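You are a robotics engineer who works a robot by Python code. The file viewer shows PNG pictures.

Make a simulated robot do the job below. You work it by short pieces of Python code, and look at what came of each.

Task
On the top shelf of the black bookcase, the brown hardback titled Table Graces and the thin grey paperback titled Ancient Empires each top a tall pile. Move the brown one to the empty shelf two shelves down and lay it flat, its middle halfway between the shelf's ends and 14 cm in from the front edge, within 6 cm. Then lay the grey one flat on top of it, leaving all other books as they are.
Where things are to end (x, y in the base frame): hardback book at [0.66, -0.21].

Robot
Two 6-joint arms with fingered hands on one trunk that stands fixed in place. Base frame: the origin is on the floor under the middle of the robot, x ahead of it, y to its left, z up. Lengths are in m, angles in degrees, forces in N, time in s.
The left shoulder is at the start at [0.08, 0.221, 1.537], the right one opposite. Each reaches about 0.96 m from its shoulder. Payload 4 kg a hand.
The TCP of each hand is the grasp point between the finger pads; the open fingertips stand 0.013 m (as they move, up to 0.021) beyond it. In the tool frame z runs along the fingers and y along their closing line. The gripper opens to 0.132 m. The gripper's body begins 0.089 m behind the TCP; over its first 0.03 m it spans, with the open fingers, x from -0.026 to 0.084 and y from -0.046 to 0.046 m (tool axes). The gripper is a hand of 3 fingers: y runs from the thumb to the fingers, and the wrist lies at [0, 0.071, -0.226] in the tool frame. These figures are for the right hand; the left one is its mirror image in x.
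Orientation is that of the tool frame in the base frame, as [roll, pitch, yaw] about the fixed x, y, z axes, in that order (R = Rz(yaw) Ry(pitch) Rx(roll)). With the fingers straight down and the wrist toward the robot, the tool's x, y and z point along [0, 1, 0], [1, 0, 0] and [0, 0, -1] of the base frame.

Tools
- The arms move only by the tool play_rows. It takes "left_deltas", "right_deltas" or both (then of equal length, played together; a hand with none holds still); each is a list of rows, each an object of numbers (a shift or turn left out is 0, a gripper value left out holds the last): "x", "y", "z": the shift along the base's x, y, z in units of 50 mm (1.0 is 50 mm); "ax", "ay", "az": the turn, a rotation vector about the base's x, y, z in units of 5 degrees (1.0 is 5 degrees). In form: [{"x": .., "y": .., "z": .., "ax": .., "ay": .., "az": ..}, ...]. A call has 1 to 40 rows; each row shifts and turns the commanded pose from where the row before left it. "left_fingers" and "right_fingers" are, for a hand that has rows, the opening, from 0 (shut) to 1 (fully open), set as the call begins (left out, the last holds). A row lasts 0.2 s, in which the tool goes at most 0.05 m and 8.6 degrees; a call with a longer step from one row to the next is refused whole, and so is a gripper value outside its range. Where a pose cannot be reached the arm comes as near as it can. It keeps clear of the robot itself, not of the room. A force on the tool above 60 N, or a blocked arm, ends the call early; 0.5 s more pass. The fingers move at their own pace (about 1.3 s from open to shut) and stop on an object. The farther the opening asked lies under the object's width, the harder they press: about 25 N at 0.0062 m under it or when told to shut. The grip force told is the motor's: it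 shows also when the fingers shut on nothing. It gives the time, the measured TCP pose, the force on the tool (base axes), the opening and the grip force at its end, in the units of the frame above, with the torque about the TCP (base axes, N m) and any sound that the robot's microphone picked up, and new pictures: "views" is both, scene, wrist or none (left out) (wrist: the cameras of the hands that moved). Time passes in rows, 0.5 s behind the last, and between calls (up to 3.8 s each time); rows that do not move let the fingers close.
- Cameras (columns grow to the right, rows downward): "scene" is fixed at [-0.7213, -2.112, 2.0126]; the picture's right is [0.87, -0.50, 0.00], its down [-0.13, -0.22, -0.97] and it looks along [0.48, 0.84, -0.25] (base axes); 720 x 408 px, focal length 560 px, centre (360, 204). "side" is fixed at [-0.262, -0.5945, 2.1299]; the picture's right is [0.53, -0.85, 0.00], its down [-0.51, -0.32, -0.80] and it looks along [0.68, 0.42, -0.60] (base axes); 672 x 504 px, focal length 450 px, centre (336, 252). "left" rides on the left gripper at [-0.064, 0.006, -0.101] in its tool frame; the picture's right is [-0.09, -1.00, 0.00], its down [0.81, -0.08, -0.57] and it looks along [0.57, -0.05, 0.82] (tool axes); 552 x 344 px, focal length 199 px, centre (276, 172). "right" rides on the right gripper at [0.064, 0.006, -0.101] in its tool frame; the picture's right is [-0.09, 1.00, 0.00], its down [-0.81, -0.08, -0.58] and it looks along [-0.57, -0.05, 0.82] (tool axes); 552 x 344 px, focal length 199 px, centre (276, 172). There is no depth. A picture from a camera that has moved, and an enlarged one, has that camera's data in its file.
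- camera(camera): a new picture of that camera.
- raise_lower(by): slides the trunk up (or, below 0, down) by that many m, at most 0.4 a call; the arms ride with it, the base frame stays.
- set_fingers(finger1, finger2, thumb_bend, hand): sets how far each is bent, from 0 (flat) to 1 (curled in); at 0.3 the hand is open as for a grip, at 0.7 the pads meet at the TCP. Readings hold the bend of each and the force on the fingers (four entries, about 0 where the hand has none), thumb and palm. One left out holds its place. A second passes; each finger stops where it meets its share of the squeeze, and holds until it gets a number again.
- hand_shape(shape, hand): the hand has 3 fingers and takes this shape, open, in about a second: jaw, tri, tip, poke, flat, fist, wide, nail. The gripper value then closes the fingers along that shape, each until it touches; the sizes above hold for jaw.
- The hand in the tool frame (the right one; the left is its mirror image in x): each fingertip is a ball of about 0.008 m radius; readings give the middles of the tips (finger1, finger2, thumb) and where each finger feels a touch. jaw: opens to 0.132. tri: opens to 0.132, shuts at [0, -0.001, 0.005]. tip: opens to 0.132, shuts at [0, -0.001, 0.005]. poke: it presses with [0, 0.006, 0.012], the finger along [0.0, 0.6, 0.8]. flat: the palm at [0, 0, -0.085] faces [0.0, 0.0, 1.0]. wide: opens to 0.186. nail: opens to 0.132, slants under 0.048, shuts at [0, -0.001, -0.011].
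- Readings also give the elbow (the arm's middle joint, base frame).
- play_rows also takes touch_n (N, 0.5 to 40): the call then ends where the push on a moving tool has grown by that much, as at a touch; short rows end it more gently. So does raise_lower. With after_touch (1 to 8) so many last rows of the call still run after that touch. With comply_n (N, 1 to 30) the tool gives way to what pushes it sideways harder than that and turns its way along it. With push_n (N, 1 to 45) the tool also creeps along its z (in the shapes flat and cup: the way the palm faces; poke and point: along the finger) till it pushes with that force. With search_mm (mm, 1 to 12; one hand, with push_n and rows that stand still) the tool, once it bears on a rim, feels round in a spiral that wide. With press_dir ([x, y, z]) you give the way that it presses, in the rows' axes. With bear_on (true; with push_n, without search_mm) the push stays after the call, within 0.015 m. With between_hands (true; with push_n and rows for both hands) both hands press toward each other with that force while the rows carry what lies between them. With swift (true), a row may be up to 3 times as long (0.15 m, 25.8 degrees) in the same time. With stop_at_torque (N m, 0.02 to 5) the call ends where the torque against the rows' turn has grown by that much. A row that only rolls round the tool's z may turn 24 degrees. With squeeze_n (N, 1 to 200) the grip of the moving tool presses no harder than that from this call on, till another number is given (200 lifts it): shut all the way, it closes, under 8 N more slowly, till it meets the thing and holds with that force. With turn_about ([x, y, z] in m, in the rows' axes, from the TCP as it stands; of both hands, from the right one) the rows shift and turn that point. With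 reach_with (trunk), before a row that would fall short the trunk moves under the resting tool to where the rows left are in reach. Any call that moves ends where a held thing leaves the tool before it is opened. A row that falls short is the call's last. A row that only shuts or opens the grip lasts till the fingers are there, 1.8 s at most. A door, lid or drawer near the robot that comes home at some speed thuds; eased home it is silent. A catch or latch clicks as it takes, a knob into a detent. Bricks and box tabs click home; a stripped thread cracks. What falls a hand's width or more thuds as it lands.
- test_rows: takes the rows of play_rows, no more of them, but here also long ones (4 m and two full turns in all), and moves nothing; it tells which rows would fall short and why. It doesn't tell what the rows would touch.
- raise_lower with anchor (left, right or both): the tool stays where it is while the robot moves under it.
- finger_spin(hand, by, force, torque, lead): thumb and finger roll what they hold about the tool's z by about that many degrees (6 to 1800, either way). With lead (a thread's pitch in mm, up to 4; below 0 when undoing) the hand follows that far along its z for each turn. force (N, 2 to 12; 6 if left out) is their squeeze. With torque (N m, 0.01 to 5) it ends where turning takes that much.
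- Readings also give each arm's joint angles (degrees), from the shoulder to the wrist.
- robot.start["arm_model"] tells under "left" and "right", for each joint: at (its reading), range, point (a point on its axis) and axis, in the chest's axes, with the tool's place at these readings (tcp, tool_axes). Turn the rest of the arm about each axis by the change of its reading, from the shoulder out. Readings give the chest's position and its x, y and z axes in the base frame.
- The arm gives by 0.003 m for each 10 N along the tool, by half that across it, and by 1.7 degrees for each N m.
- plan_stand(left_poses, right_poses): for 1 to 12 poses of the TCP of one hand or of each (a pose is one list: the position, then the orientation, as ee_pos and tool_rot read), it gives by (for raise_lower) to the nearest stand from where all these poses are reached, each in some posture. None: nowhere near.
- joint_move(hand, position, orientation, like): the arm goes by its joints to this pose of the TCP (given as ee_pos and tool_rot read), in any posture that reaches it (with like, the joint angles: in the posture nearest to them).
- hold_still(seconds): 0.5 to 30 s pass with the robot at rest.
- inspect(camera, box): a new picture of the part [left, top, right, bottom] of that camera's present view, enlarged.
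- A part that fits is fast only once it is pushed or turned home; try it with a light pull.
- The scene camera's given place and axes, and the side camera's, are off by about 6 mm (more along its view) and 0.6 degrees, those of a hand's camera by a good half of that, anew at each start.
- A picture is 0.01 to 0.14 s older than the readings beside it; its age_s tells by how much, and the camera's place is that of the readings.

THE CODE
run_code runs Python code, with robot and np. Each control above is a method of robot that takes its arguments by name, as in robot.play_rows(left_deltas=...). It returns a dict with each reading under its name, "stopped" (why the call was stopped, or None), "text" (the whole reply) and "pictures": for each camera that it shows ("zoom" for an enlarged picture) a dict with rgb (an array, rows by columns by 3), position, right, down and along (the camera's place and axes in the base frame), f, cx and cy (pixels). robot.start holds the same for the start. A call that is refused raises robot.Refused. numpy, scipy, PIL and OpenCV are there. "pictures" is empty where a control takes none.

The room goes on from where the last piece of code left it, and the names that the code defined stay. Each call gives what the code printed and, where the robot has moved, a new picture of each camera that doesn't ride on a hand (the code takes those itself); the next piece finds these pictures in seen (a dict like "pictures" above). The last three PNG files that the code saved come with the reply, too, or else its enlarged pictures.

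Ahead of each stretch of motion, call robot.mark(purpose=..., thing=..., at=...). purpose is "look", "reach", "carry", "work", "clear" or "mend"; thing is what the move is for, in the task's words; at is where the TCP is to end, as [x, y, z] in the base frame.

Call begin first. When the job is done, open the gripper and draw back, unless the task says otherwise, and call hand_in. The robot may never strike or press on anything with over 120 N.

Request:
begin()

```text
The code runs in /workdir/runs/start0.
time_s: 0.0
left_ee_pos: [0.3455, 0.3187, 0.8012]
left_tool_rot: [-179.9, -0.1, 90.1]
left_contact_force: [-0.9, -0.3, 0.3]
left_wrist_torque: [0.01, 0.0, 0.03]
left_finger_gap: 0.1318
left_gripper_force: 0.1
left_shape: jaw
left_bend: [0.3, 0.3, 0.3]
left_finger forces: [0.0, 0.1, 0.1, 0.1, 0.0, 0.0]
left_fingertips: [[-0.0119, 0.0742, 0.0049], [0.0126, 0.0742, 0.0051], [0.0002, -0.0747, 0.0034]]
left_joint angles: [16.1, -0.9, 0.0, 74.4, -11.1, -112.0, -16.7]
left_elbow: [0.113, 0.2318, 1.1605]
right_ee_pos: [0.364, -0.2198, 0.8028]
right_tool_rot: [-179.9, 0.0, 89.9]
right_contact_force: [-0.1, 0.6, 0.1]
right_wrist_torque: [0.0, 0.0, -0.01]
right_finger_gap: 0.1319
right_gripper_force: 0.0
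right_shape: jaw
right_bend: [0.3, 0.3, 0.3]
right_finger forces: [0.1, 0.1, 0.0, 0.0, 0.0, 0.0]
right_fingertips: [[0.0114, 0.0738, 0.0049], [-0.0131, 0.0746, 0.0054], [-0.0004, -0.0742, 0.0047]]
right_joint angles: [0.0, -0.4, 0.0, 73.9, 0.0, -113.5, 0.0]
right_elbow: [0.1148, -0.2187, 1.1577]
trunk travel left (down, up): [-0.789, 0.051]
chest position: [0.0023, -0.0001, 1.5364]
chest axes: [[1.0, 0.0, -0.0016], [0.0, 1.0, -0.0002], [0.0016, 0.0002, 1.0]]
at 0 s; pictures: scene, side
```

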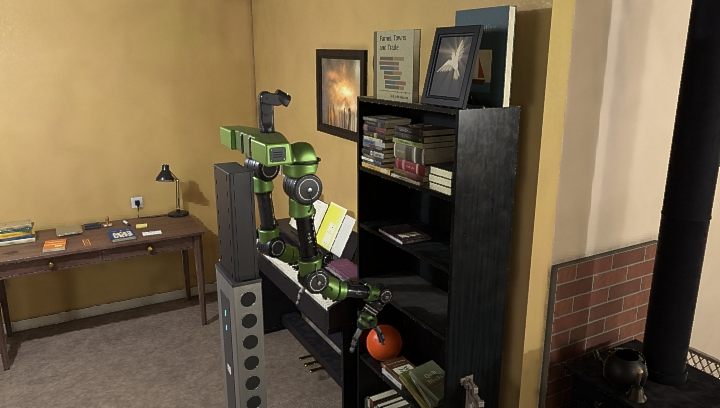

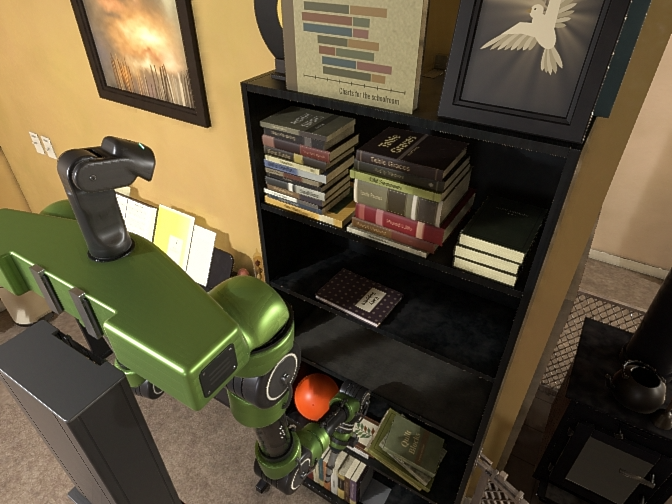

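```python
print(robot.start.keys())
print(robot.start['arm_model'])
for k,v in robot.start['pictures'].items():
    print(k,{a:b for a,b in v.items() if a!='rgb'})
r=robot.inspect(camera='side',box=[245,90,385,240])
r2=robot.inspect(camera='side',box=[340,110,490,260])
r3=robot.inspect(camera='scene',box=[350,95,470,205])
print({a:b for a,b in r['pictures']['zoom'].items() if a!='rgb'}, r['pictures']['zoom']['rgb'].shape)
```

```text
dict_keys(['stopped', 'text', 'time_s', 'left_ee_pos', 'left_tool_rot', 'left_contact_force', 'left_wrist_torque', 'left_finger_gap', 'left_gripper_force', 'left_shape', 'left_bend', 'left_finger forces', 'left_fingertips', 'left_joint angles', 'left_elbow', 'right_ee_pos', 'right_tool_rot', 'right_contact_force', 'right_wrist_torque', 'right_finger_gap', 'right_gripper_force', 'right_shape', 'right_bend', 'right_finger forces', 'right_fingertips', 'right_joint angles', 'right_elbow', 'trunk travel left (down, up)', 'chest position', 'chest axes', 'pictures', 'arm_model'])
{'left': {'at': [16.11, -0.86, 0.0, 74.42, -11.08, -112.02, -16.68], 'range': [[-107.0, 107.0], [-66.0, 124.0], [0.0, 0.0], [2.0, 147.0], [-164.0, 164.0], [-115.0, 115.0], [-172.0, 172.0]], 'point': [[0.0774, 0.2205, 0.1039], [0.0775, 0.2206, 0.0003], [0.0761, 0.2201, -0.1122], [0.1092, 0.2296, -0.3752], [0.1998, 0.2557, -0.4424], [0.4142, 0.3176, -0.5079], [0.3693, 0.3177, -0.5616]], 'axis': [[-0.0016, -0.0002, 1.0], [0.2775, -0.9607, 0.0003], [0.0, 0.0, 0.0], [0.2775, -0.9607, 0.0003], [-0.9219, -0.2662, 0.2816], [0.2203, -0.9579, -0.1842], [0.6411, -0.0001, 0.7674]], 'slides': [False, False, False, False, False, False, False], 'tcp': [0.344, 0.3177, -0.7336], 'tool_axes': [[0.0, 1.0, 0.0001], [1.0, 0.0, 0.0022], [0.0022, 0.0001, -1.0]]}, 'right': {'at': [0.01, -0.38, 0.0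, 73.94, 0.01, -113.53, 0.02], 'range': [[-107.0, 107.0], [-66.0, 124.0], [0.0, 0.0], [2.0, 147.0], [-164.0, 164.0], [-115.0, 115.0], [-172.0, 172.0]], 'point': [[0.0774, -0.2211, 0.1038], [0.0775, -0.2211, 0.0002], [0.077, -0.2211, -0.1123], [0.1136, -0.221, -0.3749], [0.208, -0.221, -0.4422], [0.4311, -0.221, -0.5076], [0.3863, -0.221, -0.5613]], 'axis': [[0.0016, 0.0002, -1.0], [-0.0001, -1.0, -0.0002], [0.0, 0.0, 0.0], [-0.0001, -1.0, -0.0002], [0.9596, 0.0, -0.2814], [-0.0001, -1.0, -0.0003], [-0.6411, 0.0003, -0.7675]], 'slides': [False, False, False, False, False, False, False], 'tcp': [0.3609, -0.221, -0.7334], 'tool_axes': [[0.0004, 1.0, 0.0], [1.0, -0.0004, 0.0022], [0.0022, 0.0, -1.0]]}}
scene {'position': array([-0.7213, -2.112 ,  2.0126]), 'right': array([ 0.8663, -0.4994,  0.    ]), 'down': array([-0.1272, -0.2206, -0.967 ]), 'along': array([ 0.483 ,  0.8378, -0.2547]), 'f': 560.5, 'cx': 360.0, 'cy': 204.0, 'age_s': 0.112}
right {'position': array([ 0.3688, -0.1558,  0.9024]), 'right': array([ 0.9957, -0.0935, -0.0021]), 'down': array([-0.0753, -0.8138,  0.5761]), 'along': array([-0.0556, -0.5735, -0.8173]), 'f': 198.7, 'cx': 276.0, 'cy': 172.0, 'age_s': 0.044}
left {'position': array([0.3516, 0.254 , 0.9016]), 'right': array([-0.9957, -0.0927,  0.0024]), 'down': array([-0.0744,  0.814 ,  0.5761]), 'along': array([-0.0553,  0.5735, -0.8173]), 'f': 198.7, 'cx': 276.0, 'cy': 172.0, 'age_s': 0.049}
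side {'position': array([-0.262 , -0.5945,  2.1299]), 'right': array([ 0.5304, -0.8478,  0.    ]), 'down': array([-0.508 , -0.3178, -0.8006]), 'along': array([ 0.6787,  0.4246, -0.5992]), 'f': 449.9, 'cx': 336.0, 'cy': 252.0, 'age_s': 0.104}
{'position': array([-0.262 , -0.5945,  2.1299]), 'right': array([ 0.5304, -0.8478,  0.    ]), 'down': array([-0.508 , -0.3178, -0.8006]), 'along': array([ 0.6787,  0.4246, -0.5992]), 'f': 1511.8, 'cx': 406.6, 'cy': 544.3, 'age_s': 0.104} (504, 672, 3)
at 0 s; pictures: 002_zoom.png, 003_zoom.png, 004_zoom.png
```

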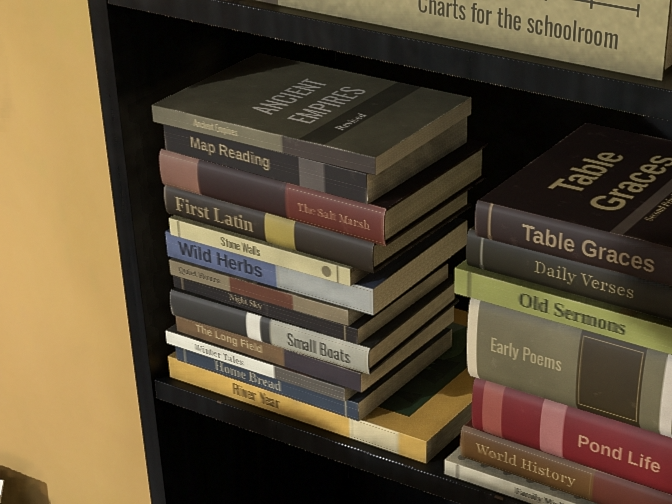

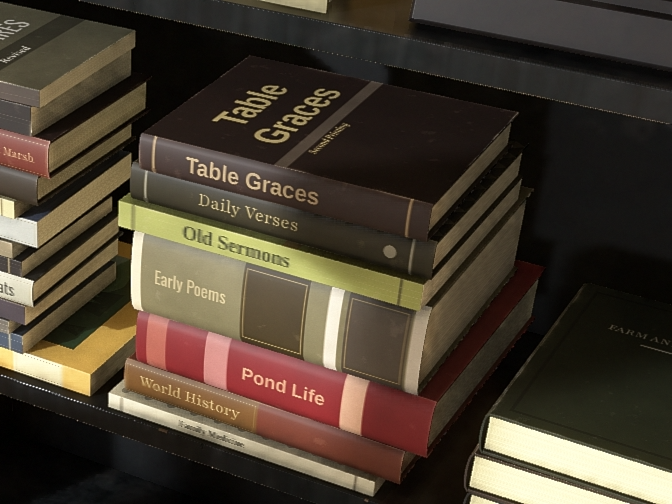

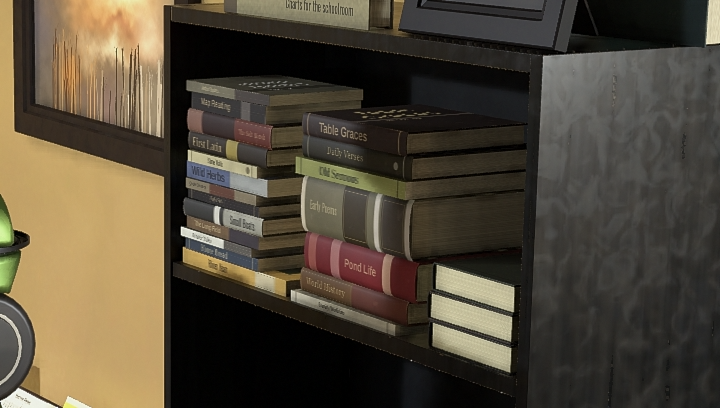

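```python
from PIL import Image
import cv2
Z={}
Z['s1']=r['pictures']['zoom'];Z['s2']=r2['pictures']['zoom'];Z['c1']=r3['pictures']['zoom']
def ray(c,u,v):
    d=c['along']+c['right']*(u-c['cx'])/c['f']+c['down']*(v-c['cy'])/c['f']
    return np.array(c['position']),d/np.linalg.norm(d)
def tri(*obs):
    A=np.zeros((3,3));b=np.zeros(3);rs=[]
    for c,u,v in obs:
        p,d=ray(c,u,v);M=np.eye(3)-np.outer(d,d);A+=M;b+=M@p;rs.append((p,M))
    X=np.linalg.solve(A,b)
    return X.round(4),[round(float(np.linalg.norm(M@(X-p))),4) for p,M in rs]
def proj(c,X):
    d=np.array(X)-c['position'];z=d@c['along']
    return np.array([c['cx']+c['f']*(d@c['right'])/z,c['cy']+c['f']*(d@c['down'])/z])
def onplane(c,u,v,ax,val):
    p,d=ray(c,u,v);t=(val-p[ax])/d[ax];return (p+t*d).round(4)
def save(c,name,gamma=1.0,scale=1):
    a=(255*(c['rgb']/255.)**gamma).astype(np.uint8)
    if scale!=1:a=cv2.resize(a,None,fx=scale,fy=scale,interpolation=cv2.INTER_CUBIC)
    Image.fromarray(a).save(name)
def zoom(cam,box,key,gamma=1.0,scale=1):
    Z[key]=robot.inspect(camera=cam,box=box)['pictures']['zoom'];save(Z[key],key+'.png',gamma,scale);return Z[key]
zoom('scene',[340,170,540,400],'c2',0.5,1.5)
zoom('side',[230,190,570,470],'s3',0.5,1.5)
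zoom('side',[230,50,610,330],'s4',0.5,1.5)
```

```text
at 0 s; pictures: c2.png, s3.png, s4.png
```

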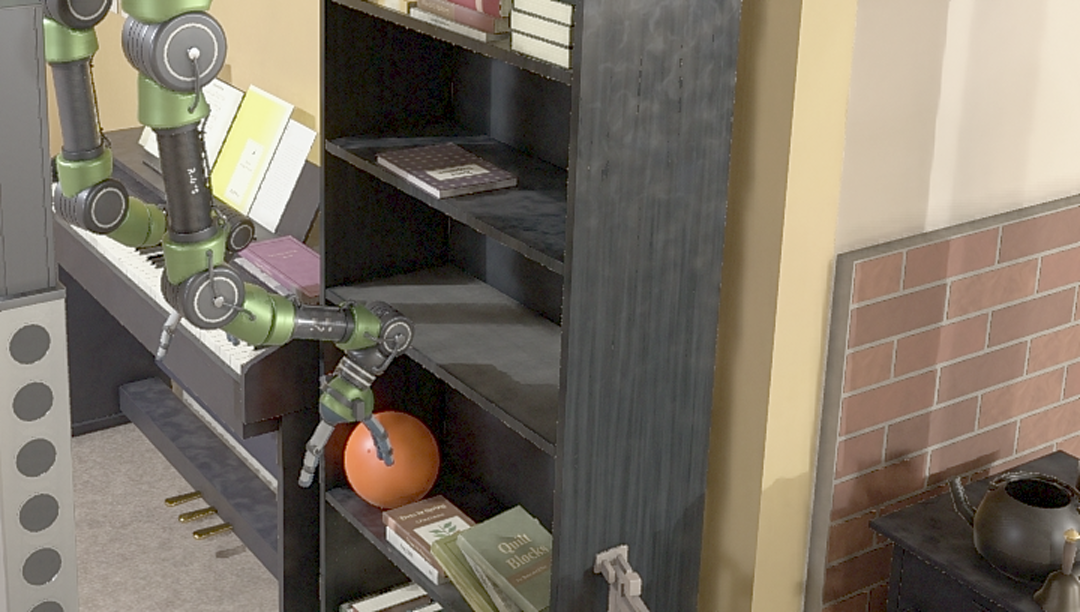

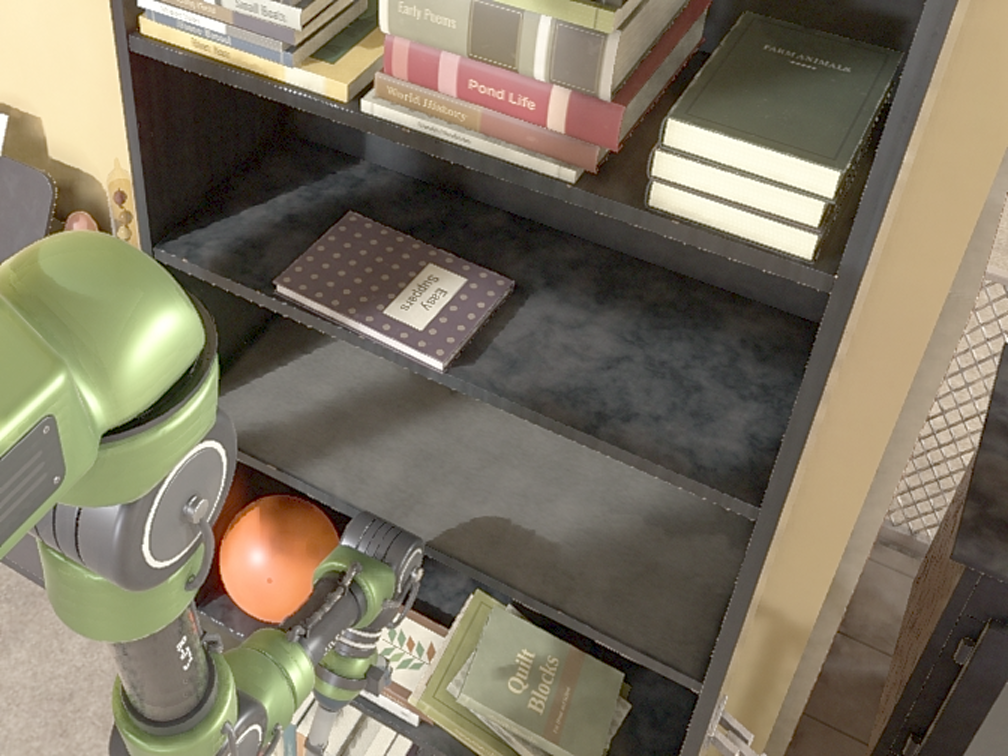

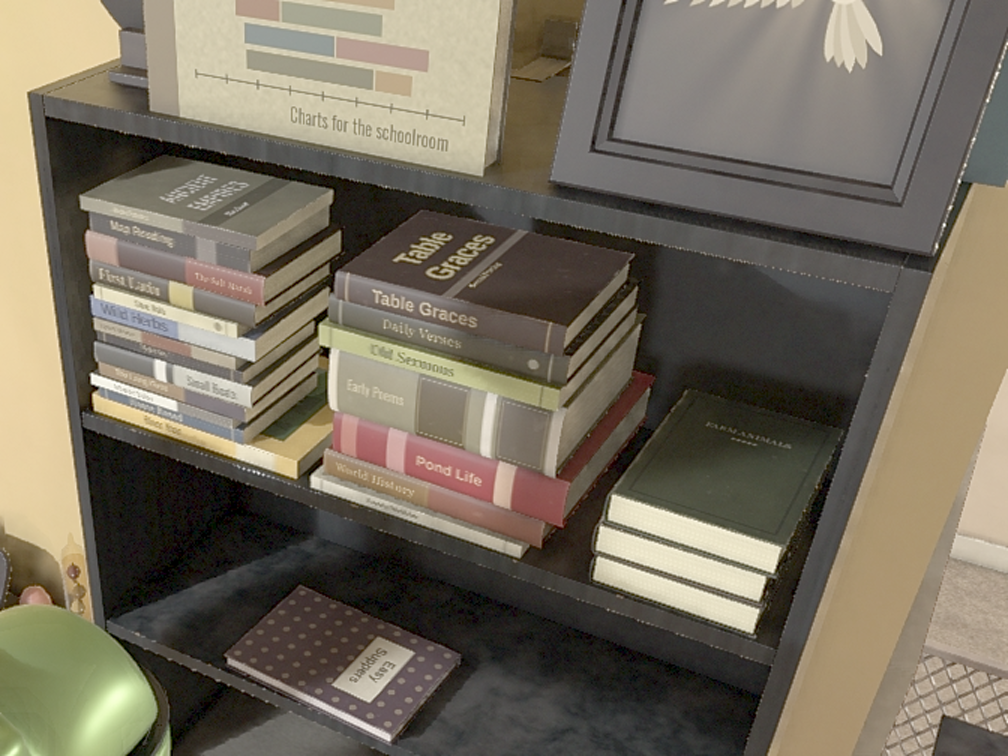

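```python
s1,s2,c1,c2,s3,s4=[Z[k] for k in 's1 s2 c1 c2 s3 s4'.split()]
P={}
for n,o in dict(
 TG_fl=[(s2,141,133),(c1,304,113)],TG_fr=[(s2,432,205),(c1,407,131)],TG_frb=[(s2,428,238),(c1,406,154)],TG_bl=[(s2,249,56),(c1,411,104)],
 DV_frb=[(s2,432,278),(c1,411,180)],
 AE_fl=[(s1,152,104),(c1,186,80)],AE_fr=[(s1,376,158),(c1,268,95)],AE_br=[(s1,471,97),(c1,363,89)],AE_bl=[(s1,258,55),(c1,281,76)],AE_frb=[(s1,376,175),(c1,268,105)],
 MR_frb=[(s1,367,203),(c1,265,123)],
 top_l=[(s4,29/1.5,92/1.5),(c1,164,6)],top_r=[(s4,935/1.5,262/1.5),(c1,543,55)],
 topin_l=[(s4,44/1.5,115/1.5),(c1,171,21)],topin_r=[(s4,893/1.5,292/1.5),(c1,530,73)],
 sh1_l=[(s4,82/1.5,412/1.5),(c1,173,263)],sh1_r=[(s4,775/1.5,648/1.5),(c1,516,377)],
 sh2_l=[(s3,154/1.5,250/1.5),(c2,326/1.5,141/1.5)],sh2_r=[(s3,758/1.5,508/1.5),(c2,563/1.5,263/1.5)],
 sh3_r=[(s3,701/1.5,681/1.5),(c2,556/1.5,447/1.5)],
 ES=[(s3,444/1.5,363/1.5),(c2,439/1.5,189/1.5)],
 ).items():
    P[n]=tri(*o);print(n,P[n])
```

```text
TG_fl (array([ 0.5777, -0.1341,  1.7192]), [0.0156, 0.0156])
TG_fr (array([ 0.5723, -0.3405,  1.7223]), [0.0145, 0.0145])
TG_frb (array([ 0.5718, -0.3411,  1.6992]), [0.0135, 0.0135])
TG_bl (array([ 0.7276, -0.1374,  1.7222]), [0.0133, 0.0133])
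DV_frb (array([ 0.5741, -0.3473,  1.6722]), [0.0139, 0.0139])
AE_fl (array([0.5837, 0.1474, 1.7295]), [0.0185, 0.0185])
AE_fr (array([ 0.5802, -0.0526,  1.731 ]), [0.0165, 0.0165])
AE_br (array([ 0.7206, -0.0462,  1.7291]), [0.0165, 0.0165])
AE_bl (array([0.7328, 0.1601, 1.7233]), [0.0204, 0.0204])
AE_frb (array([ 0.5794, -0.0534,  1.7193]), [0.0169, 0.0169])
MR_frb (array([ 0.5791, -0.0463,  1.6973]), [0.0175, 0.0175])
top_l (array([0.5826, 0.1976, 1.8171]), [0.0179, 0.0179])
top_r (array([ 0.5656, -0.5694,  1.8251]), [0.0074, 0.0074])
topin_l (array([0.5829, 0.1819, 1.7991]), [0.0185, 0.0185])
topin_r (array([ 0.563 , -0.5525,  1.8043]), [0.0103, 0.0103])
sh1_l (array([0.5635, 0.1532, 1.5   ]), [0.0206, 0.0206])
sh1_r (array([ 0.554 , -0.5549,  1.5064]), [0.0141, 0.0141])
sh2_l (array([0.5483, 0.134 , 1.2274]), [0.0226, 0.0226])
sh2_r (array([ 0.5479, -0.5571,  1.2282]), [0.0148, 0.0148])
sh3_r (array([ 0.5474, -0.558 ,  0.9421]), [0.015, 0.015])
ES (array([ 0.5476, -0.2374,  1.2443]), [0.0187, 0.0187])
at 0 s; pictures: none, as the robot has not moved
```

```python
zoom('scene',[320,270,420,370],'h1',0.6,1.5)
a=robot.camera(camera='right')['pictures']['right'];b=robot.camera(camera='left')['pictures']['left']
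Z['r0']=a;Z['l0']=b
im=np.vstack([a['rgb'],b['rgb']]);save({'rgb':im},'hands.png',0.6,1.5)
zoom('side',[270,370,400,490],'h2',0.6,1.5)
```

```text
at 0 s; pictures: h1.png, hands.png, h2.png
```

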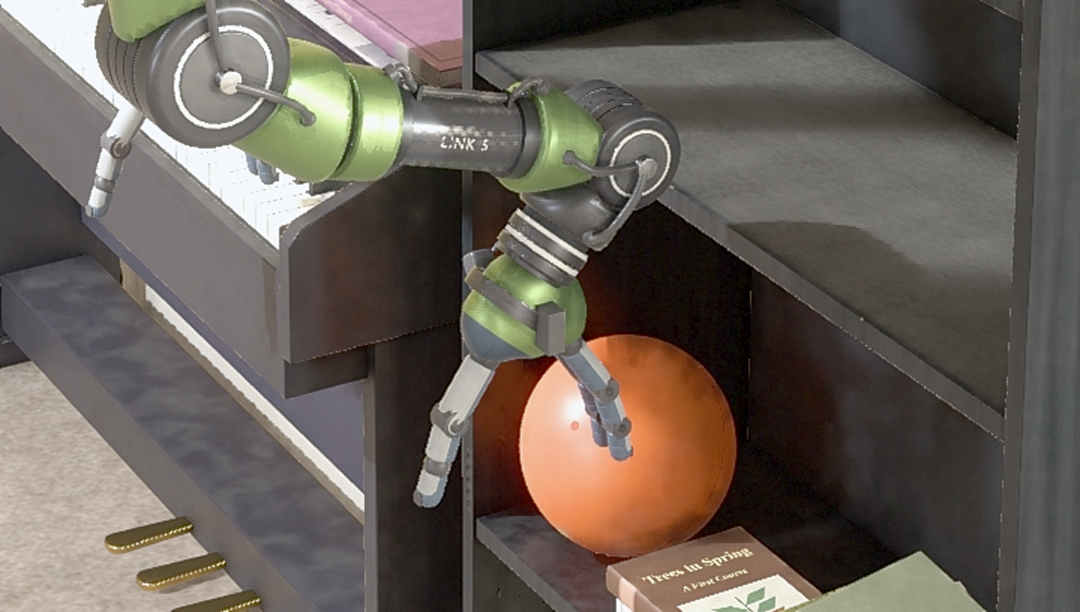

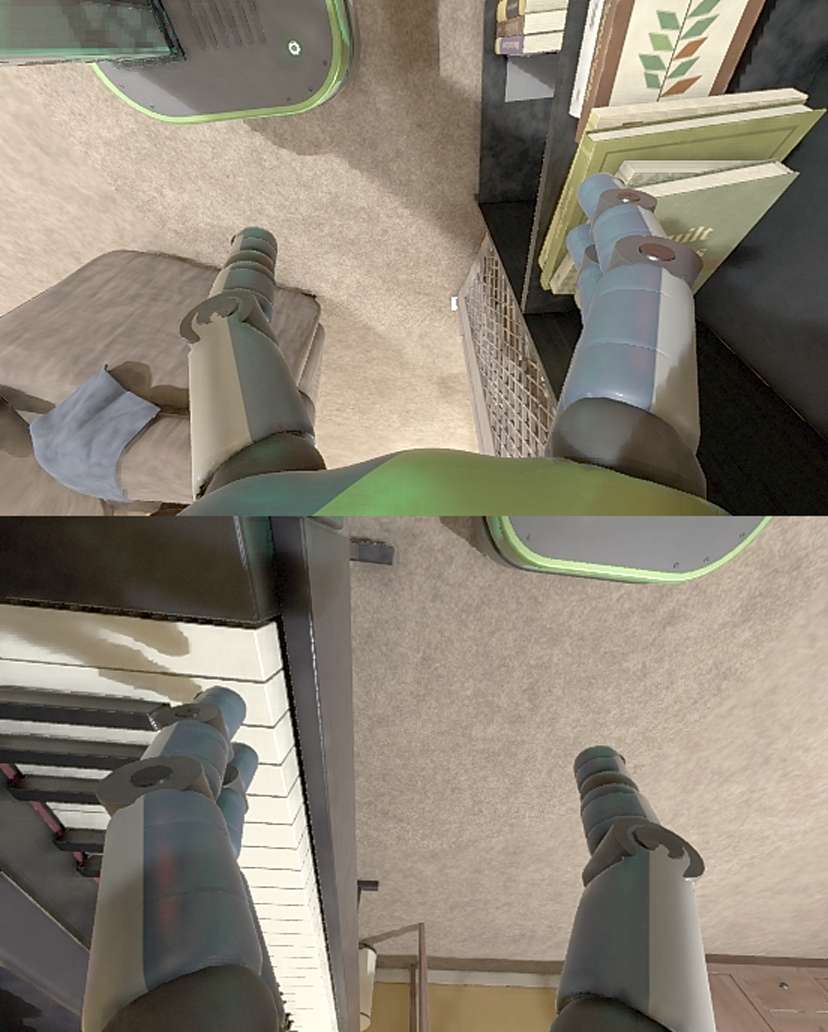

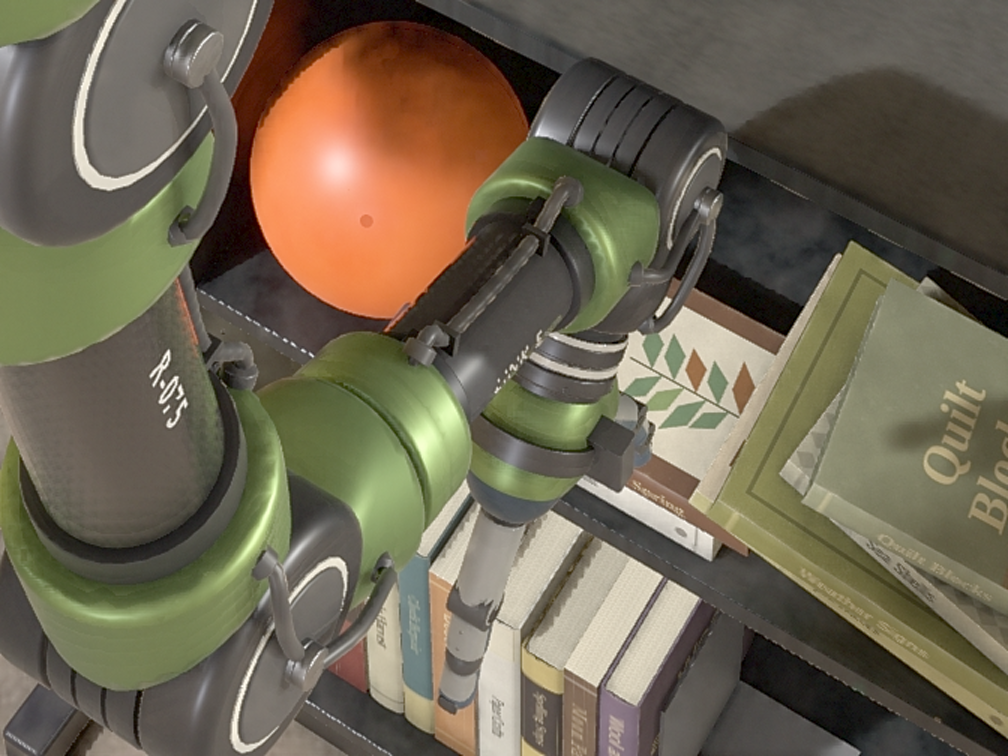

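```python
from scipy.spatial.transform import Rotation as Rot
from scipy.optimize import least_squares
S=robot.start
def Rm(rpy): return Rot.from_euler('xyz',rpy,degrees=True).as_matrix()
def tips(s,h):
    R=Rm(s[h+'_tool_rot']);return np.array(s[h+'_ee_pos'])+np.array(s[h+'_fingertips'])@R.T
h1,h2=Z['h1'],Z['h2']
for h in ['right','left']:
    for t in tips(S,h): print(h,t.round(4),proj(h1,t)*1.5,proj(h2,t)*1.5)
ch=np.array(S['chest position']);CA=np.array(S['chest axes'])
for p in S['arm_model']['right']['point']:
    X=ch+np.array(p)@CA;print(X.round(4),proj(h1,X)*1.5,proj(h2,X)*1.5)
print(S['text'])
```

```text
right [ 0.4378 -0.2085  0.7978] [553.34078293 441.62189241] [597.00139084 417.13720229]
right [ 0.4386 -0.233   0.7973] [572.04517553 456.68502019] [639.63055408 440.43031728]
right [ 0.2898 -0.2201  0.7982] [379.57983621 500.59896922] [457.56009081 676.33765306]
left [0.4197 0.3069 0.7961] [217.97745275 187.11182874] [-183.73521683    6.40204855]
left [0.4197 0.3314 0.796 ] [205.34386861 176.74662991] [-214.96048813  -11.42267547]
left [0.2708 0.3188 0.7979] [ 48.39120389 217.91879081] [-390.35780301  182.52824298]
[ 0.0799 -0.2212  1.6401] [  63.34044479 -667.67095803] [ -49.89768599 -329.77234277]
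[ 0.0798 -0.2212  1.5365] [  68.49380884 -500.0888305 ] [ -3.38988408 -48.85420255]
[ 0.0791 -0.2212  1.424 ] [  73.03595041 -322.68906042] [ 37.71506302 209.23525308]
[ 0.1153 -0.2212  1.1614] [137.29025686  62.14073561] [178.7040997  581.73058077]
[ 0.2096 -0.2212  1.0939] [270.30287346 129.77410134] [339.18567369 471.62199178]
[ 0.4326 -0.2212  1.0282] [558.16521685 152.51885841] [624.39888995 158.7498398 ]
[ 0.3877 -0.2212  0.9745] [502.49478038 237.22270562] [572.02708689 301.85138439]
time_s: 0.0
left_ee_pos: [0.3455, 0.3187, 0.8012]
left_tool_rot: [-179.9, -0.1, 90.1]
left_contact_force: [-0.9, -0.3, 0.3]
left_wrist_torque: [0.01, 0.0, 0.03]
left_finger_gap: 0.1318
left_gripper_force: 0.1
left_shape: jaw
left_bend: [0.3, 0.3, 0.3]
left_finger forces: [0.0, 0.1, 0.1, 0.1, 0.0, 0.0]
left_fingertips: [[-0.0119, 0.0742, 0.0049], [0.0126, 0.0742, 0.0051], [0.0002, -0.0747, 0.0034]]
left_joint angles: [16.1, -0.9, 0.0, 74.4, -11.1, -112.0, -16.7]
left_elbow: [0.113, 0.2318, 1.1605]
right_ee_pos: [0.364, -0.2198, 0.8028]
right_tool_rot: [-179.9, 0.0, 89.9]
right_contact_force: [-0.1, 0.6, 0.1]
right_wrist_torque: [0.0, 0.0, -0.01]
right_finger_gap: 0.1319
right_gripper_force: 0.0
right_shape: jaw
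right_bend: [0.3, 0.3, 0.3]
right_finger forces: [0.1, 0.1, 0.0, 0.0, 0.0, 0.0]
right_fingertips: [[0.0114, 0.0738, 0.0049], [-0.0131, 0.0746, 0.0054], [-0.0004, -0.0742, 0.0047]]
right_joint angles: [0.0, -0.4, 0.0, 73.9, 0.0, -113.5, 0.0]
right_elbow: [0.1148, -0.2187, 1.1577]
trunk travel left (down, up): [-0.789, 0.051]
chest position: [0.0023, -0.0001, 1.5364]
chest axes: [[1.0, 0.0, -0.0016], [0.0, 1.0, -0.0002], [0.0016, 0.0002, 1.0]]
at 0 s; pictures: none, as the robot has not moved
```

```python
def corr(c,p):
    R=Rot.from_rotvec(p[:3]).as_matrix();d=dict(c)
    for k in ['right','down','along']: d[k]=R@c[k]
    d['position']=c['position']+p[3:6];return d
def which(c): return 0 if c['position'][1]<-2 else 1
tr=tips(S,'right');tl=tips(S,'left')
known=[(h1,tr[2],427/1.5,495/1.5),(h1,tr[0],602/1.5,436/1.5),(h1,tr[1],620/1.5,449/1.5),(h1,tl[2],95/1.5,207/1.5),(h1,tl[0],267/1.5,174/1.5),(h2,tr[2],456/1.5,698/1.5)]
free=dict(
 TG_fl=[(s2,141,133),(c1,304,113)],TG_fr=[(s2,432,205),(c1,407,131)],TG_frb=[(s2,428,238),(c1,406,154)],
 DV_frb=[(s2,432,278),(c1,411,180)],
 AE_fl=[(s1,152,104),(c1,186,80)],AE_fr=[(s1,376,158),(c1,268,95)],AE_br=[(s1,471,97),(c1,363,89)],AE_frb=[(s1,376,175),(c1,268,105)],
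 ES=[(s3,444/1.5,363/1.5),(c2,439/1.5,189/1.5)],ES2=[(s3,514/1.5,282/1.5),(c2,516/1.5,178/1.5)],
 wr=[(h1,647/1.5,167/1.5),(h2,711/1.5,203/1.5)],el=[(h1,229/1.5,82/1.5),(h2,313/1.5,664/1.5)],ball=[(h1,628/1.5,445/1.5),(h2,393/1.5,170/1.5)])
# bookcase params: xf, yl(in), yr(in), yaw, ztop, zunder, z1,z2,z3, side thickness
def case(q,side,z,out=0):
    xf,yl,yr,yaw=q[:4];y=(yl+out*q[9]) if side=='l' else (yr-out*q[9])
    return np.array([xf-yaw*(y+0.21),y,z])
cs=[('l',4,1,[(s4,29/1.5,92/1.5),(c1,164,6)]),('l',5,0,[(s4,44/1.5,115/1.5),(c1,171,21)]),('r',4,1,[(c1,543,55)]),('r',5,0,[(s4,893/1.5,292/1.5),(c1,530,73)]),
('l',6,0,[(s4,82/1.5,412/1.5),(c1,173,263)]),('r',6,0,[(s4,775/1.5,648/1.5),(c1,516,377)]),('l',7,0,[(s3,154/1.5,250/1.5),(c2,326/1.5,141/1.5)]),('r',7,0,[(s3,758/1.5,508/1.5),(c2,563/1.5,263/1.5)]),
('r',8,0,[(s3,701/1.5,681/1.5),(c2,556/1.5,447/1.5),(h1,1003/1.5,418/1.5)]),('l',8,0,[(h1,476/1.5,52/1.5)])]
names=list(free)
def res(x):
    cp=[x[:6],x[6:12]];q=x[12:22];F=x[22:].reshape(-1,3);r=[]
    def e(c,X,u,v,s=0.35):
        r.extend((proj(corr(c,cp[which(c)]),X)-[u,v])/c['f']*500/s)
    for c,X,u,v in known:e(c,X,u,v)
    for n,X in zip(names,F):
        for c,u,v in free[n]:e(c,X,u,v)
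    for sd,zi,o,obs in cs:
        for c,u,v in obs:e(c,case(q,sd,q[zi],o),u,v,0.6)
    for p in cp:r.extend(p[:3]/0.009);r.extend(p[3:]/0.007)
    w=F[names.index('wr')];r.extend([(w[0]-0.4326)/0.003,(w[2]-1.0282)/0.003])
    w=F[names.index('el')];r.extend([(w[0]-0.1153)/0.003,(w[2]-1.1614)/0.003])
    return np.array(r)
x0=np.r_[np.zeros(12),[0.52,0.14,-0.56,0,1.82,1.8,1.5,1.22,0.94,0.018],np.concatenate([tri(*free[n])[0] for n in names])]
o=least_squares(res,x0,loss='soft_l1');x=o.x
np.set_printoptions(precision=4,suppress=True,linewidth=150)
print(np.degrees(x[:3]),x[3:6],np.degrees(x[6:9]),x[9:12]);print(x[12:22])
for n,X in zip(names,x[22:].reshape(-1,3)):print(n,X)
print(res(x).round(1))
CP=[x[:6],x[6:12]]
def C(c):return corr(c,CP[which(c)])
```

```text
[-0.1787  0.1287  0.8367] [0.0026 0.0065 0.0019] [ 0.1476 -0.0822 -0.306 ] [0.0016 0.0027 0.0015]
[ 0.5256  0.1317 -0.5526  0.0048  1.8288  1.8117  1.5154  1.2363  0.9524  0.0177]
TG_fl [ 0.5341 -0.1528  1.7306]
TG_fr [ 0.5339 -0.3484  1.7313]
TG_frb [ 0.5344 -0.3489  1.7094]
DV_frb [ 0.5376 -0.3541  1.6825]
AE_fl [0.5325 0.1109 1.7427]
AE_fr [ 0.5337 -0.0766  1.7427]
AE_br [ 0.6665 -0.0725  1.7412]
AE_frb [ 0.5336 -0.0765  1.731 ]
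ES [ 0.5227 -0.2381  1.2548]
ES2 [ 0.669  -0.2461  1.2535]
wr [ 0.4395 -0.2632  1.0284]
el [ 0.1222 -0.2737  1.161 ]
ball [0.6132 0.0365 0.6251]
[-0.1 -0.6 -0.5 -0.2 -0.2  0.7  0.6  0.3 -0.5  1.6  0.5 -2.4 -0.   0.1  0.1 -0.2  0.2 -0.3 -0.5  1.  -0.1  0.1  0.2 -0.3 -0.   0.   0.1 -0.1 -0.1
  0.1  0.2 -0.3 -0.   0.   0.  -0.   0.1 -0.2 -0.2  0.4  0.  -0.1 -0.1  0.2  0.2 -0.2 -0.5  0.3 -0.3  0.4  0.8 -0.6  0.  -0.5 -0.1  0.4  0.5 -0.6
 -0.3  0.4  0.  -0.  -0.   0.  -0.2 -0.   0.3 -0.   2.   0.3  0.3  0.1 -0.3  0.1 -0.3 -0.3 -0.2 -0.4 -0.2  0.5 -0.4 -0.7  0.5 -0.3  0.   0.6 -0.7
 -0.5 -0.3 -0.  -0.1  0.   0.5  0.7 -0.2  0.7 -0.  -0.1  0.5 -0.6 -0.2 -0.1 -0.3  0.2  1.6  0.4  0.9  0.3  0.3 -0.2 -0.6  0.2  0.4  0.2  2.3  0.1
  2.3 -0.1]
at 0 s; pictures: none, as the robot has not moved
```

```python
zoom('scene',[355,105,415,139],'c5',0.6,1.5)
zoom('scene',[390,112,460,152],'c6',0.6,1.5)
zoom('side',[252,95,364,179],'s5',0.6,1.5)
```

```text
at 0 s; pictures: c5.png, c6.png, s5.png
```

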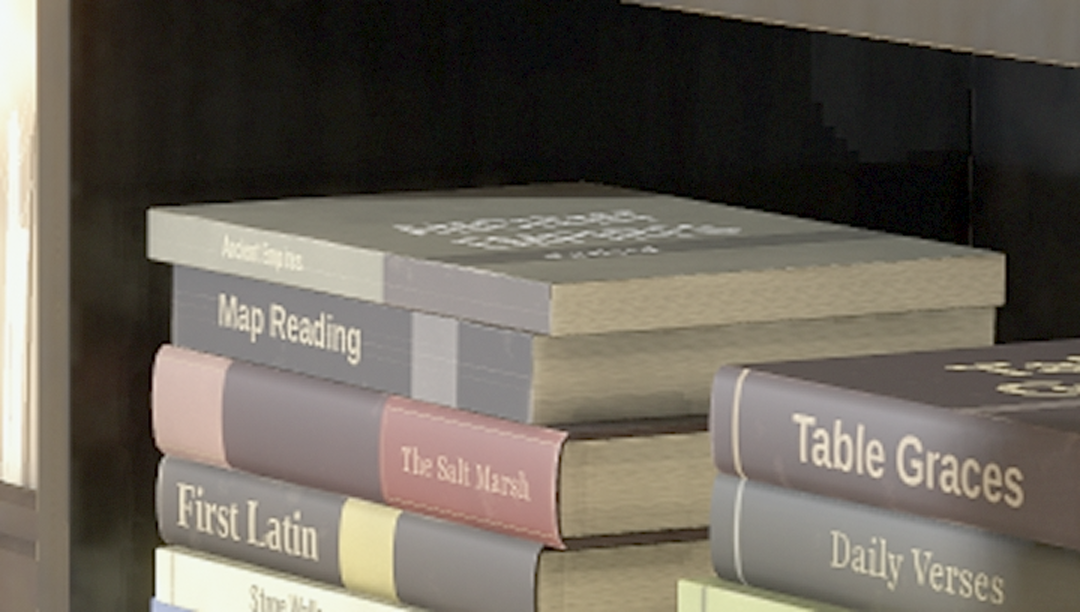

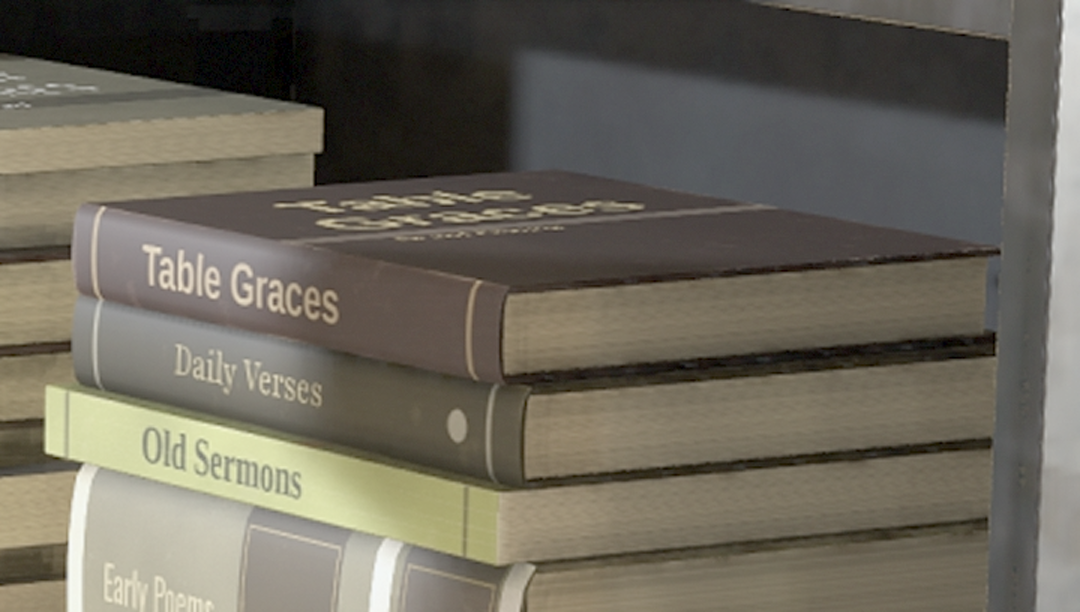

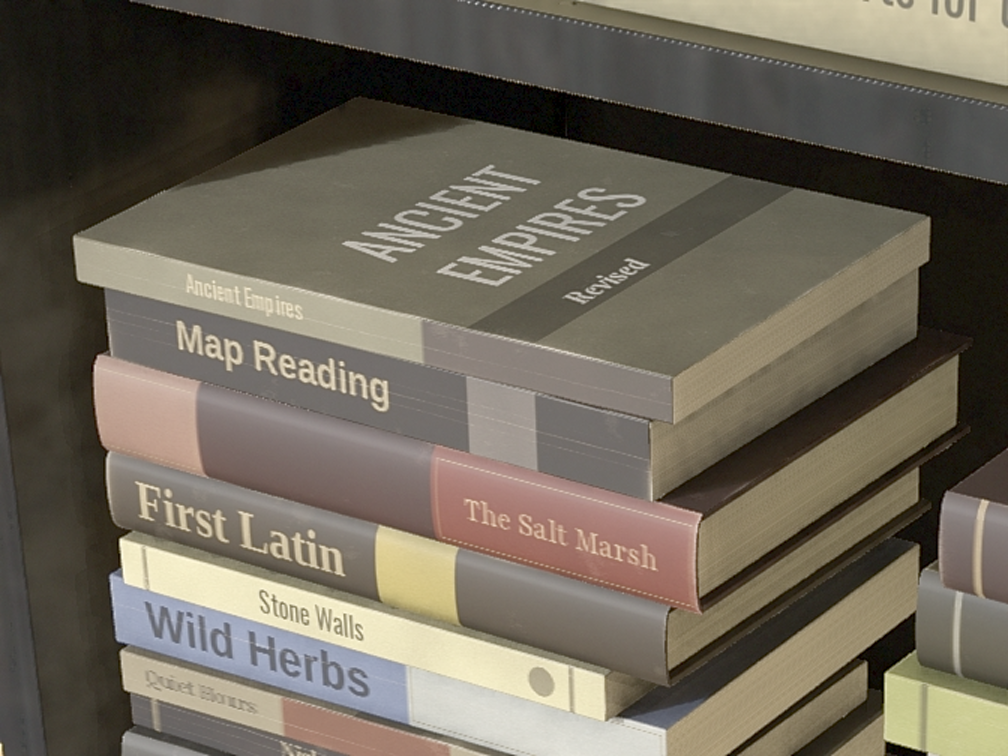

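```python
c5,c6,s5=Z['c5'],Z['c6'],Z['s5']
def T(*o,k=1.5): return tri(*[(C(c),u/k,v/k) for c,u,v in o])
for n,o in dict(AEfl=[(c5,147,208),(s5,74,236)],AEfr=[(c5,551,285),(s5,672,377)],AEfrb=[(c5,551,335),(s5,672,423)],AEbr=[(c5,1005,253),(s5,929,216)],AEbl=[(c5,585,182),(s5,360,96)],
 MRfrb=[(c5,531,424),(s5,654,500)],MRfl=[(c5,172,265),(s5,105,289)],SMfr=[(c5,567,432),(s5,702,513)],
 TGfl=[(c6,82,203),(s2,141*1.5,133*1.5)],TGfr=[(c6,508,287),(s2,432*1.5,205*1.5)],TGfrb=[(c6,505,384),(s2,428*1.5,238*1.5)],TGbl=[(c6,555,170),(s2,249*1.5,56*1.5)],DVfr=[(c6,530,386),(s2,438*1.5,241*1.5)],OSfr=[(c6,498,491),(s2,422*1.5,283*1.5)]).items():
    print(n,T(*o))
print(onplane(C(s2),518,112,2,1.731),onplane(C(s2),249,56,2,1.731))
# shelf depth
print(onplane(C(h1),783/1.5,1/1.5,2,0.9524),onplane(C(h1),1015/1.5,135/1.5,2,0.9524),onplane(C(c2),447/1.5,263/1.5,2,0.9524))
print(onplane(C(h1),1003/1.5,440/1.5,0,0.524),onplane(C(h1),1003/1.5,418/1.5,0,0.524))
```

```text
AEfl (array([0.5325, 0.111 , 1.7421]), [0.0, 0.0])
AEfr (array([ 0.5376, -0.0735,  1.741 ]), [0.0001, 0.0001])
AEfrb (array([ 0.5378, -0.0733,  1.7291]), [0.0002, 0.0002])
AEbr (array([ 0.6667, -0.0727,  1.7411]), [0.0004, 0.0004])
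AEbl (array([0.6627, 0.1128, 1.7416]), [0.0002, 0.0002])
MRfrb (array([ 0.5356, -0.0687,  1.7081]), [0.0002, 0.0002])
MRfl (array([0.5361, 0.1049, 1.728 ]), [0.0003, 0.0003])
SMfr (array([ 0.5372, -0.0822,  1.7074]), [0.0001, 0.0001])
TGfl (array([ 0.5345, -0.1528,  1.7307]), [0.0003, 0.0003])
TGfr (array([ 0.5361, -0.3479,  1.7304]), [0.0004, 0.0004])
TGfrb (array([ 0.5369, -0.3478,  1.7071]), [0.001, 0.001])
TGbl (array([ 0.6904, -0.1525,  1.7304]), [0.0004, 0.0004])
DVfr (array([ 0.5399, -0.3535,  1.7063]), [0.0, 0.0])
OSfr (array([ 0.5336, -0.3498,  1.6797]), [0.0, 0.0])
[ 0.6916 -0.3475  1.731 ] [ 0.6879 -0.1535  1.731 ]
[0.8002 0.102  0.9524] [ 0.8006 -0.2092  0.9524] [0.7896 0.1288 0.9524]
[ 0.524  -0.5556  0.9377] [ 0.524  -0.5547  0.9526]
at 0 s; pictures: none, as the robot has not moved
```

```python
Rr=Rm(S['right_tool_rot']);pr=np.array(S['right_ee_pos'])
def tl_(X):return (Rr.T@(X-pr)).round(4)
for n,(u,v,y) in dict(th_tip=(427,495,-0.22),th_dip=(436,467,-0.22),th_pip=(449,420,-0.22),th_base=(482,362,-0.22),f2_tip=(620,449,-0.233),f2_dip=(624,427,-0.242),f2_pip=(611,391,-0.244),f2_base=(570,345,-0.233),palm=(515,360,-0.22),bodyl=(461,325,-0.22),bodyr=(585,310,-0.22),wr_out=(680,150,-0.24),wr_top=(600,80,-0.2)).items():
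    print(n,tl_(onplane(C(h1),u/1.5,v/1.5,1,y)))
r0=Z['r0']
for n,(u,v,y) in dict(f1_dip=(630,197,-0.2),f1_pip=(657,252,-0.198),th_pip=(226,313,-0.209),th_tip=(254,245,-0.22),f1tip=(602,195,-0.208)).items():
    print(n,tl_(onplane(r0,u/1.5,v/1.5,1,y)))
AM=S['arm_model']
def fk(h,q,chz=1.5364,allp=False):
    m=AM[h];R=np.eye(3);t=np.zeros(3);pts=[]
    for i in range(7):
        p=np.array(m['point'][i]);pts.append(R@p+t)
        if i==2:continue
        a=np.array(m['axis'][i]);a=a/np.linalg.norm(a)
        Ri=Rot.from_rotvec(a*np.radians(q[i]-m['at'][i])).as_matrix()
        t=t+R@(p-Ri@p);R=R@Ri
    o=np.array([0.0023,0,chz])
    pos=R@np.array(m['tcp'])+t+o;Rt=R@np.array(m['tool_axes']).T
    return (pos,Rt,np.array(pts)+o) if allp else (pos,Rt)
idx=[0,1,3,4,5,6]
def ik(h,pos,R,q0,chz=1.5364,lim=True):
    rg=np.array(AM[h]['range'])[idx]
    def f(x):
        q=np.zeros(7);q[idx]=x;p,Rt=fk(h,q,chz)
        return np.r_[(p-pos),0.3*Rot.from_matrix(Rt@R.T).as_rotvec()]
    x0=np.array(q0,float)[idx]
    o=least_squares(f,np.clip(x0,rg[:,0]+.01,rg[:,1]-.01),bounds=(rg[:,0],rg[:,1])) if lim else least_squares(f,x0)
    q=np.zeros(7);q[idx]=o.x;return q,np.linalg.norm(o.fun)
def ikall(h,pos,R,chz=1.5364,n=14):
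    rg=np.array(AM[h]['range']);out=[];rs=np.random.RandomState(0)
    for i in range(n):
        q,e=ik(h,pos,R,rs.uniform(rg[:,0],rg[:,1])*0.9,chz)
        if e<1e-3 and not any(np.abs(q-a).max()<2 for a in out):out.append(q)
    return out
def Rh(up,pitch=0,yaw=0,roll=0):
    # up='thumb' or 'fing'; pitch>0 = fingers pointing down
    B=np.array([[0,-1,0],[0,0,-1],[1,0,0]]).T if up=='thumb' else np.array([[0,1,0],[0,0,1],[1,0,0]]).T
    return Rot.from_euler('xyz',[roll,pitch,yaw],degrees=True).as_matrix()@B
for h in ['right','left']:
  for nm,pos in [('TG',[0.52,-0.25,1.72]),('AE',[0.52,0.02,1.735])]:
    for up in ['thumb','fing']:
      for yaw in [-30,0,30]:
        s=ikall(h,np.array(pos),Rh(up,0,yaw),1.58,8)
        print(h,nm,up,yaw,[q.round(0).tolist() for q in s])
```

```text
th_tip [-0.0003 -0.0739  0.0059]
th_dip [-0.0003 -0.0667 -0.0137]
th_pip [-0.0003 -0.0564 -0.047 ]
th_base [-0.0003 -0.0302 -0.0845]
f2_tip [-0.0131  0.075   0.0042]
f2_dip [-0.0221  0.0725 -0.0181]
f2_pip [-0.0241  0.0602 -0.0503]
f2_base [-0.0131  0.0329 -0.0877]
palm [-0.0002 -0.0039 -0.0795]
bodyl [-0.0003 -0.0469 -0.1168]
bodyr [-0.0001  0.0526 -0.1039]
wr_out [-0.02    0.1167 -0.2194]
wr_top [ 0.0199  0.075  -0.2657]
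f1_dip [ 0.0199  0.0681 -0.0125]
f1_pip [ 0.0219  0.0552 -0.0444]
th_pip [ 0.0107 -0.0511 -0.0427]
th_tip [-0.0003 -0.0724  0.0112]
f1tip [0.0119 0.0715 0.0069]
right TG thumb -30 []
right TG thumb 0 []
right TG thumb 30 [[30.0, 37.0, 0.0, 145.0, -122.0, 51.0, 3.0]]
right TG fing -30 []
right TG fing 0 []
right TG fing 30 []
right AE thumb -30 [[-55.0, 46.0, 0.0, 117.0, -99.0, -51.0, -158.0], [-55.0, 46.0, 0.0, 117.0, 81.0, 51.0, 22.0]]
right AE thumb 0 [[-48.0, 41.0, 0.0, 137.0, 131.0, 49.0, 2.0]]
right AE thumb 30 []
right AE fing -30 []
right AE fing 0 []
right AE fing 30 []
left TG thumb -30 [[-56.0, 44.0, 0.0, 117.0, -36.0, -34.0, -166.0], [-56.0, 44.0, 0.0, 117.0, 144.0, 34.0, 14.0]]
left TG thumb 0 [[-65.0, 51.0, 0.0, 99.0, -94.0, -44.0, -140.0], [-65.0, 51.0, 0.0, 100.0, 86.0, 44.0, 40.0]]
left TG thumb 30 [[-67.0, 64.0, 0.0, 68.0, -125.0, -69.0, -128.0], [-67.0, 64.0, 0.0, 68.0, 55.0, 69.0, 52.0]]
left TG fing -30 []
left TG fing 0 []
left TG fing 30 []
left AE thumb -30 []
left AE thumb 0 [[-43.0, 41.0, 0.0, 142.0, 139.0, 52.0, -2.0]]
left AE thumb 30 [[-52.0, 44.0, 0.0, 124.0, -92.0, -49.0, -164.0], [-52.0, 44.0, 0.0, 124.0, 88.0, 49.0, 16.0]]
left AE fing -30 []
left AE fing 0 []
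left AE fing 30 []
at 0 s; pictures: none, as the robot has not moved
```

```python
zoom('scene',[200,80,380,300],'b1',0.7,1.5)
zoom('side',[0,120,330,500],'b2',0.7,1.5)
print(robot.plan_stand(right_poses=[[0.52,-0.25,1.72]+list(Rot.from_matrix(Rh('thumb',0,-30)).as_euler('xyz',degrees=True))])['text'])
```

```text
by: 0.0
at 0 s; pictures: scene, side, b1.png, b2.png
```

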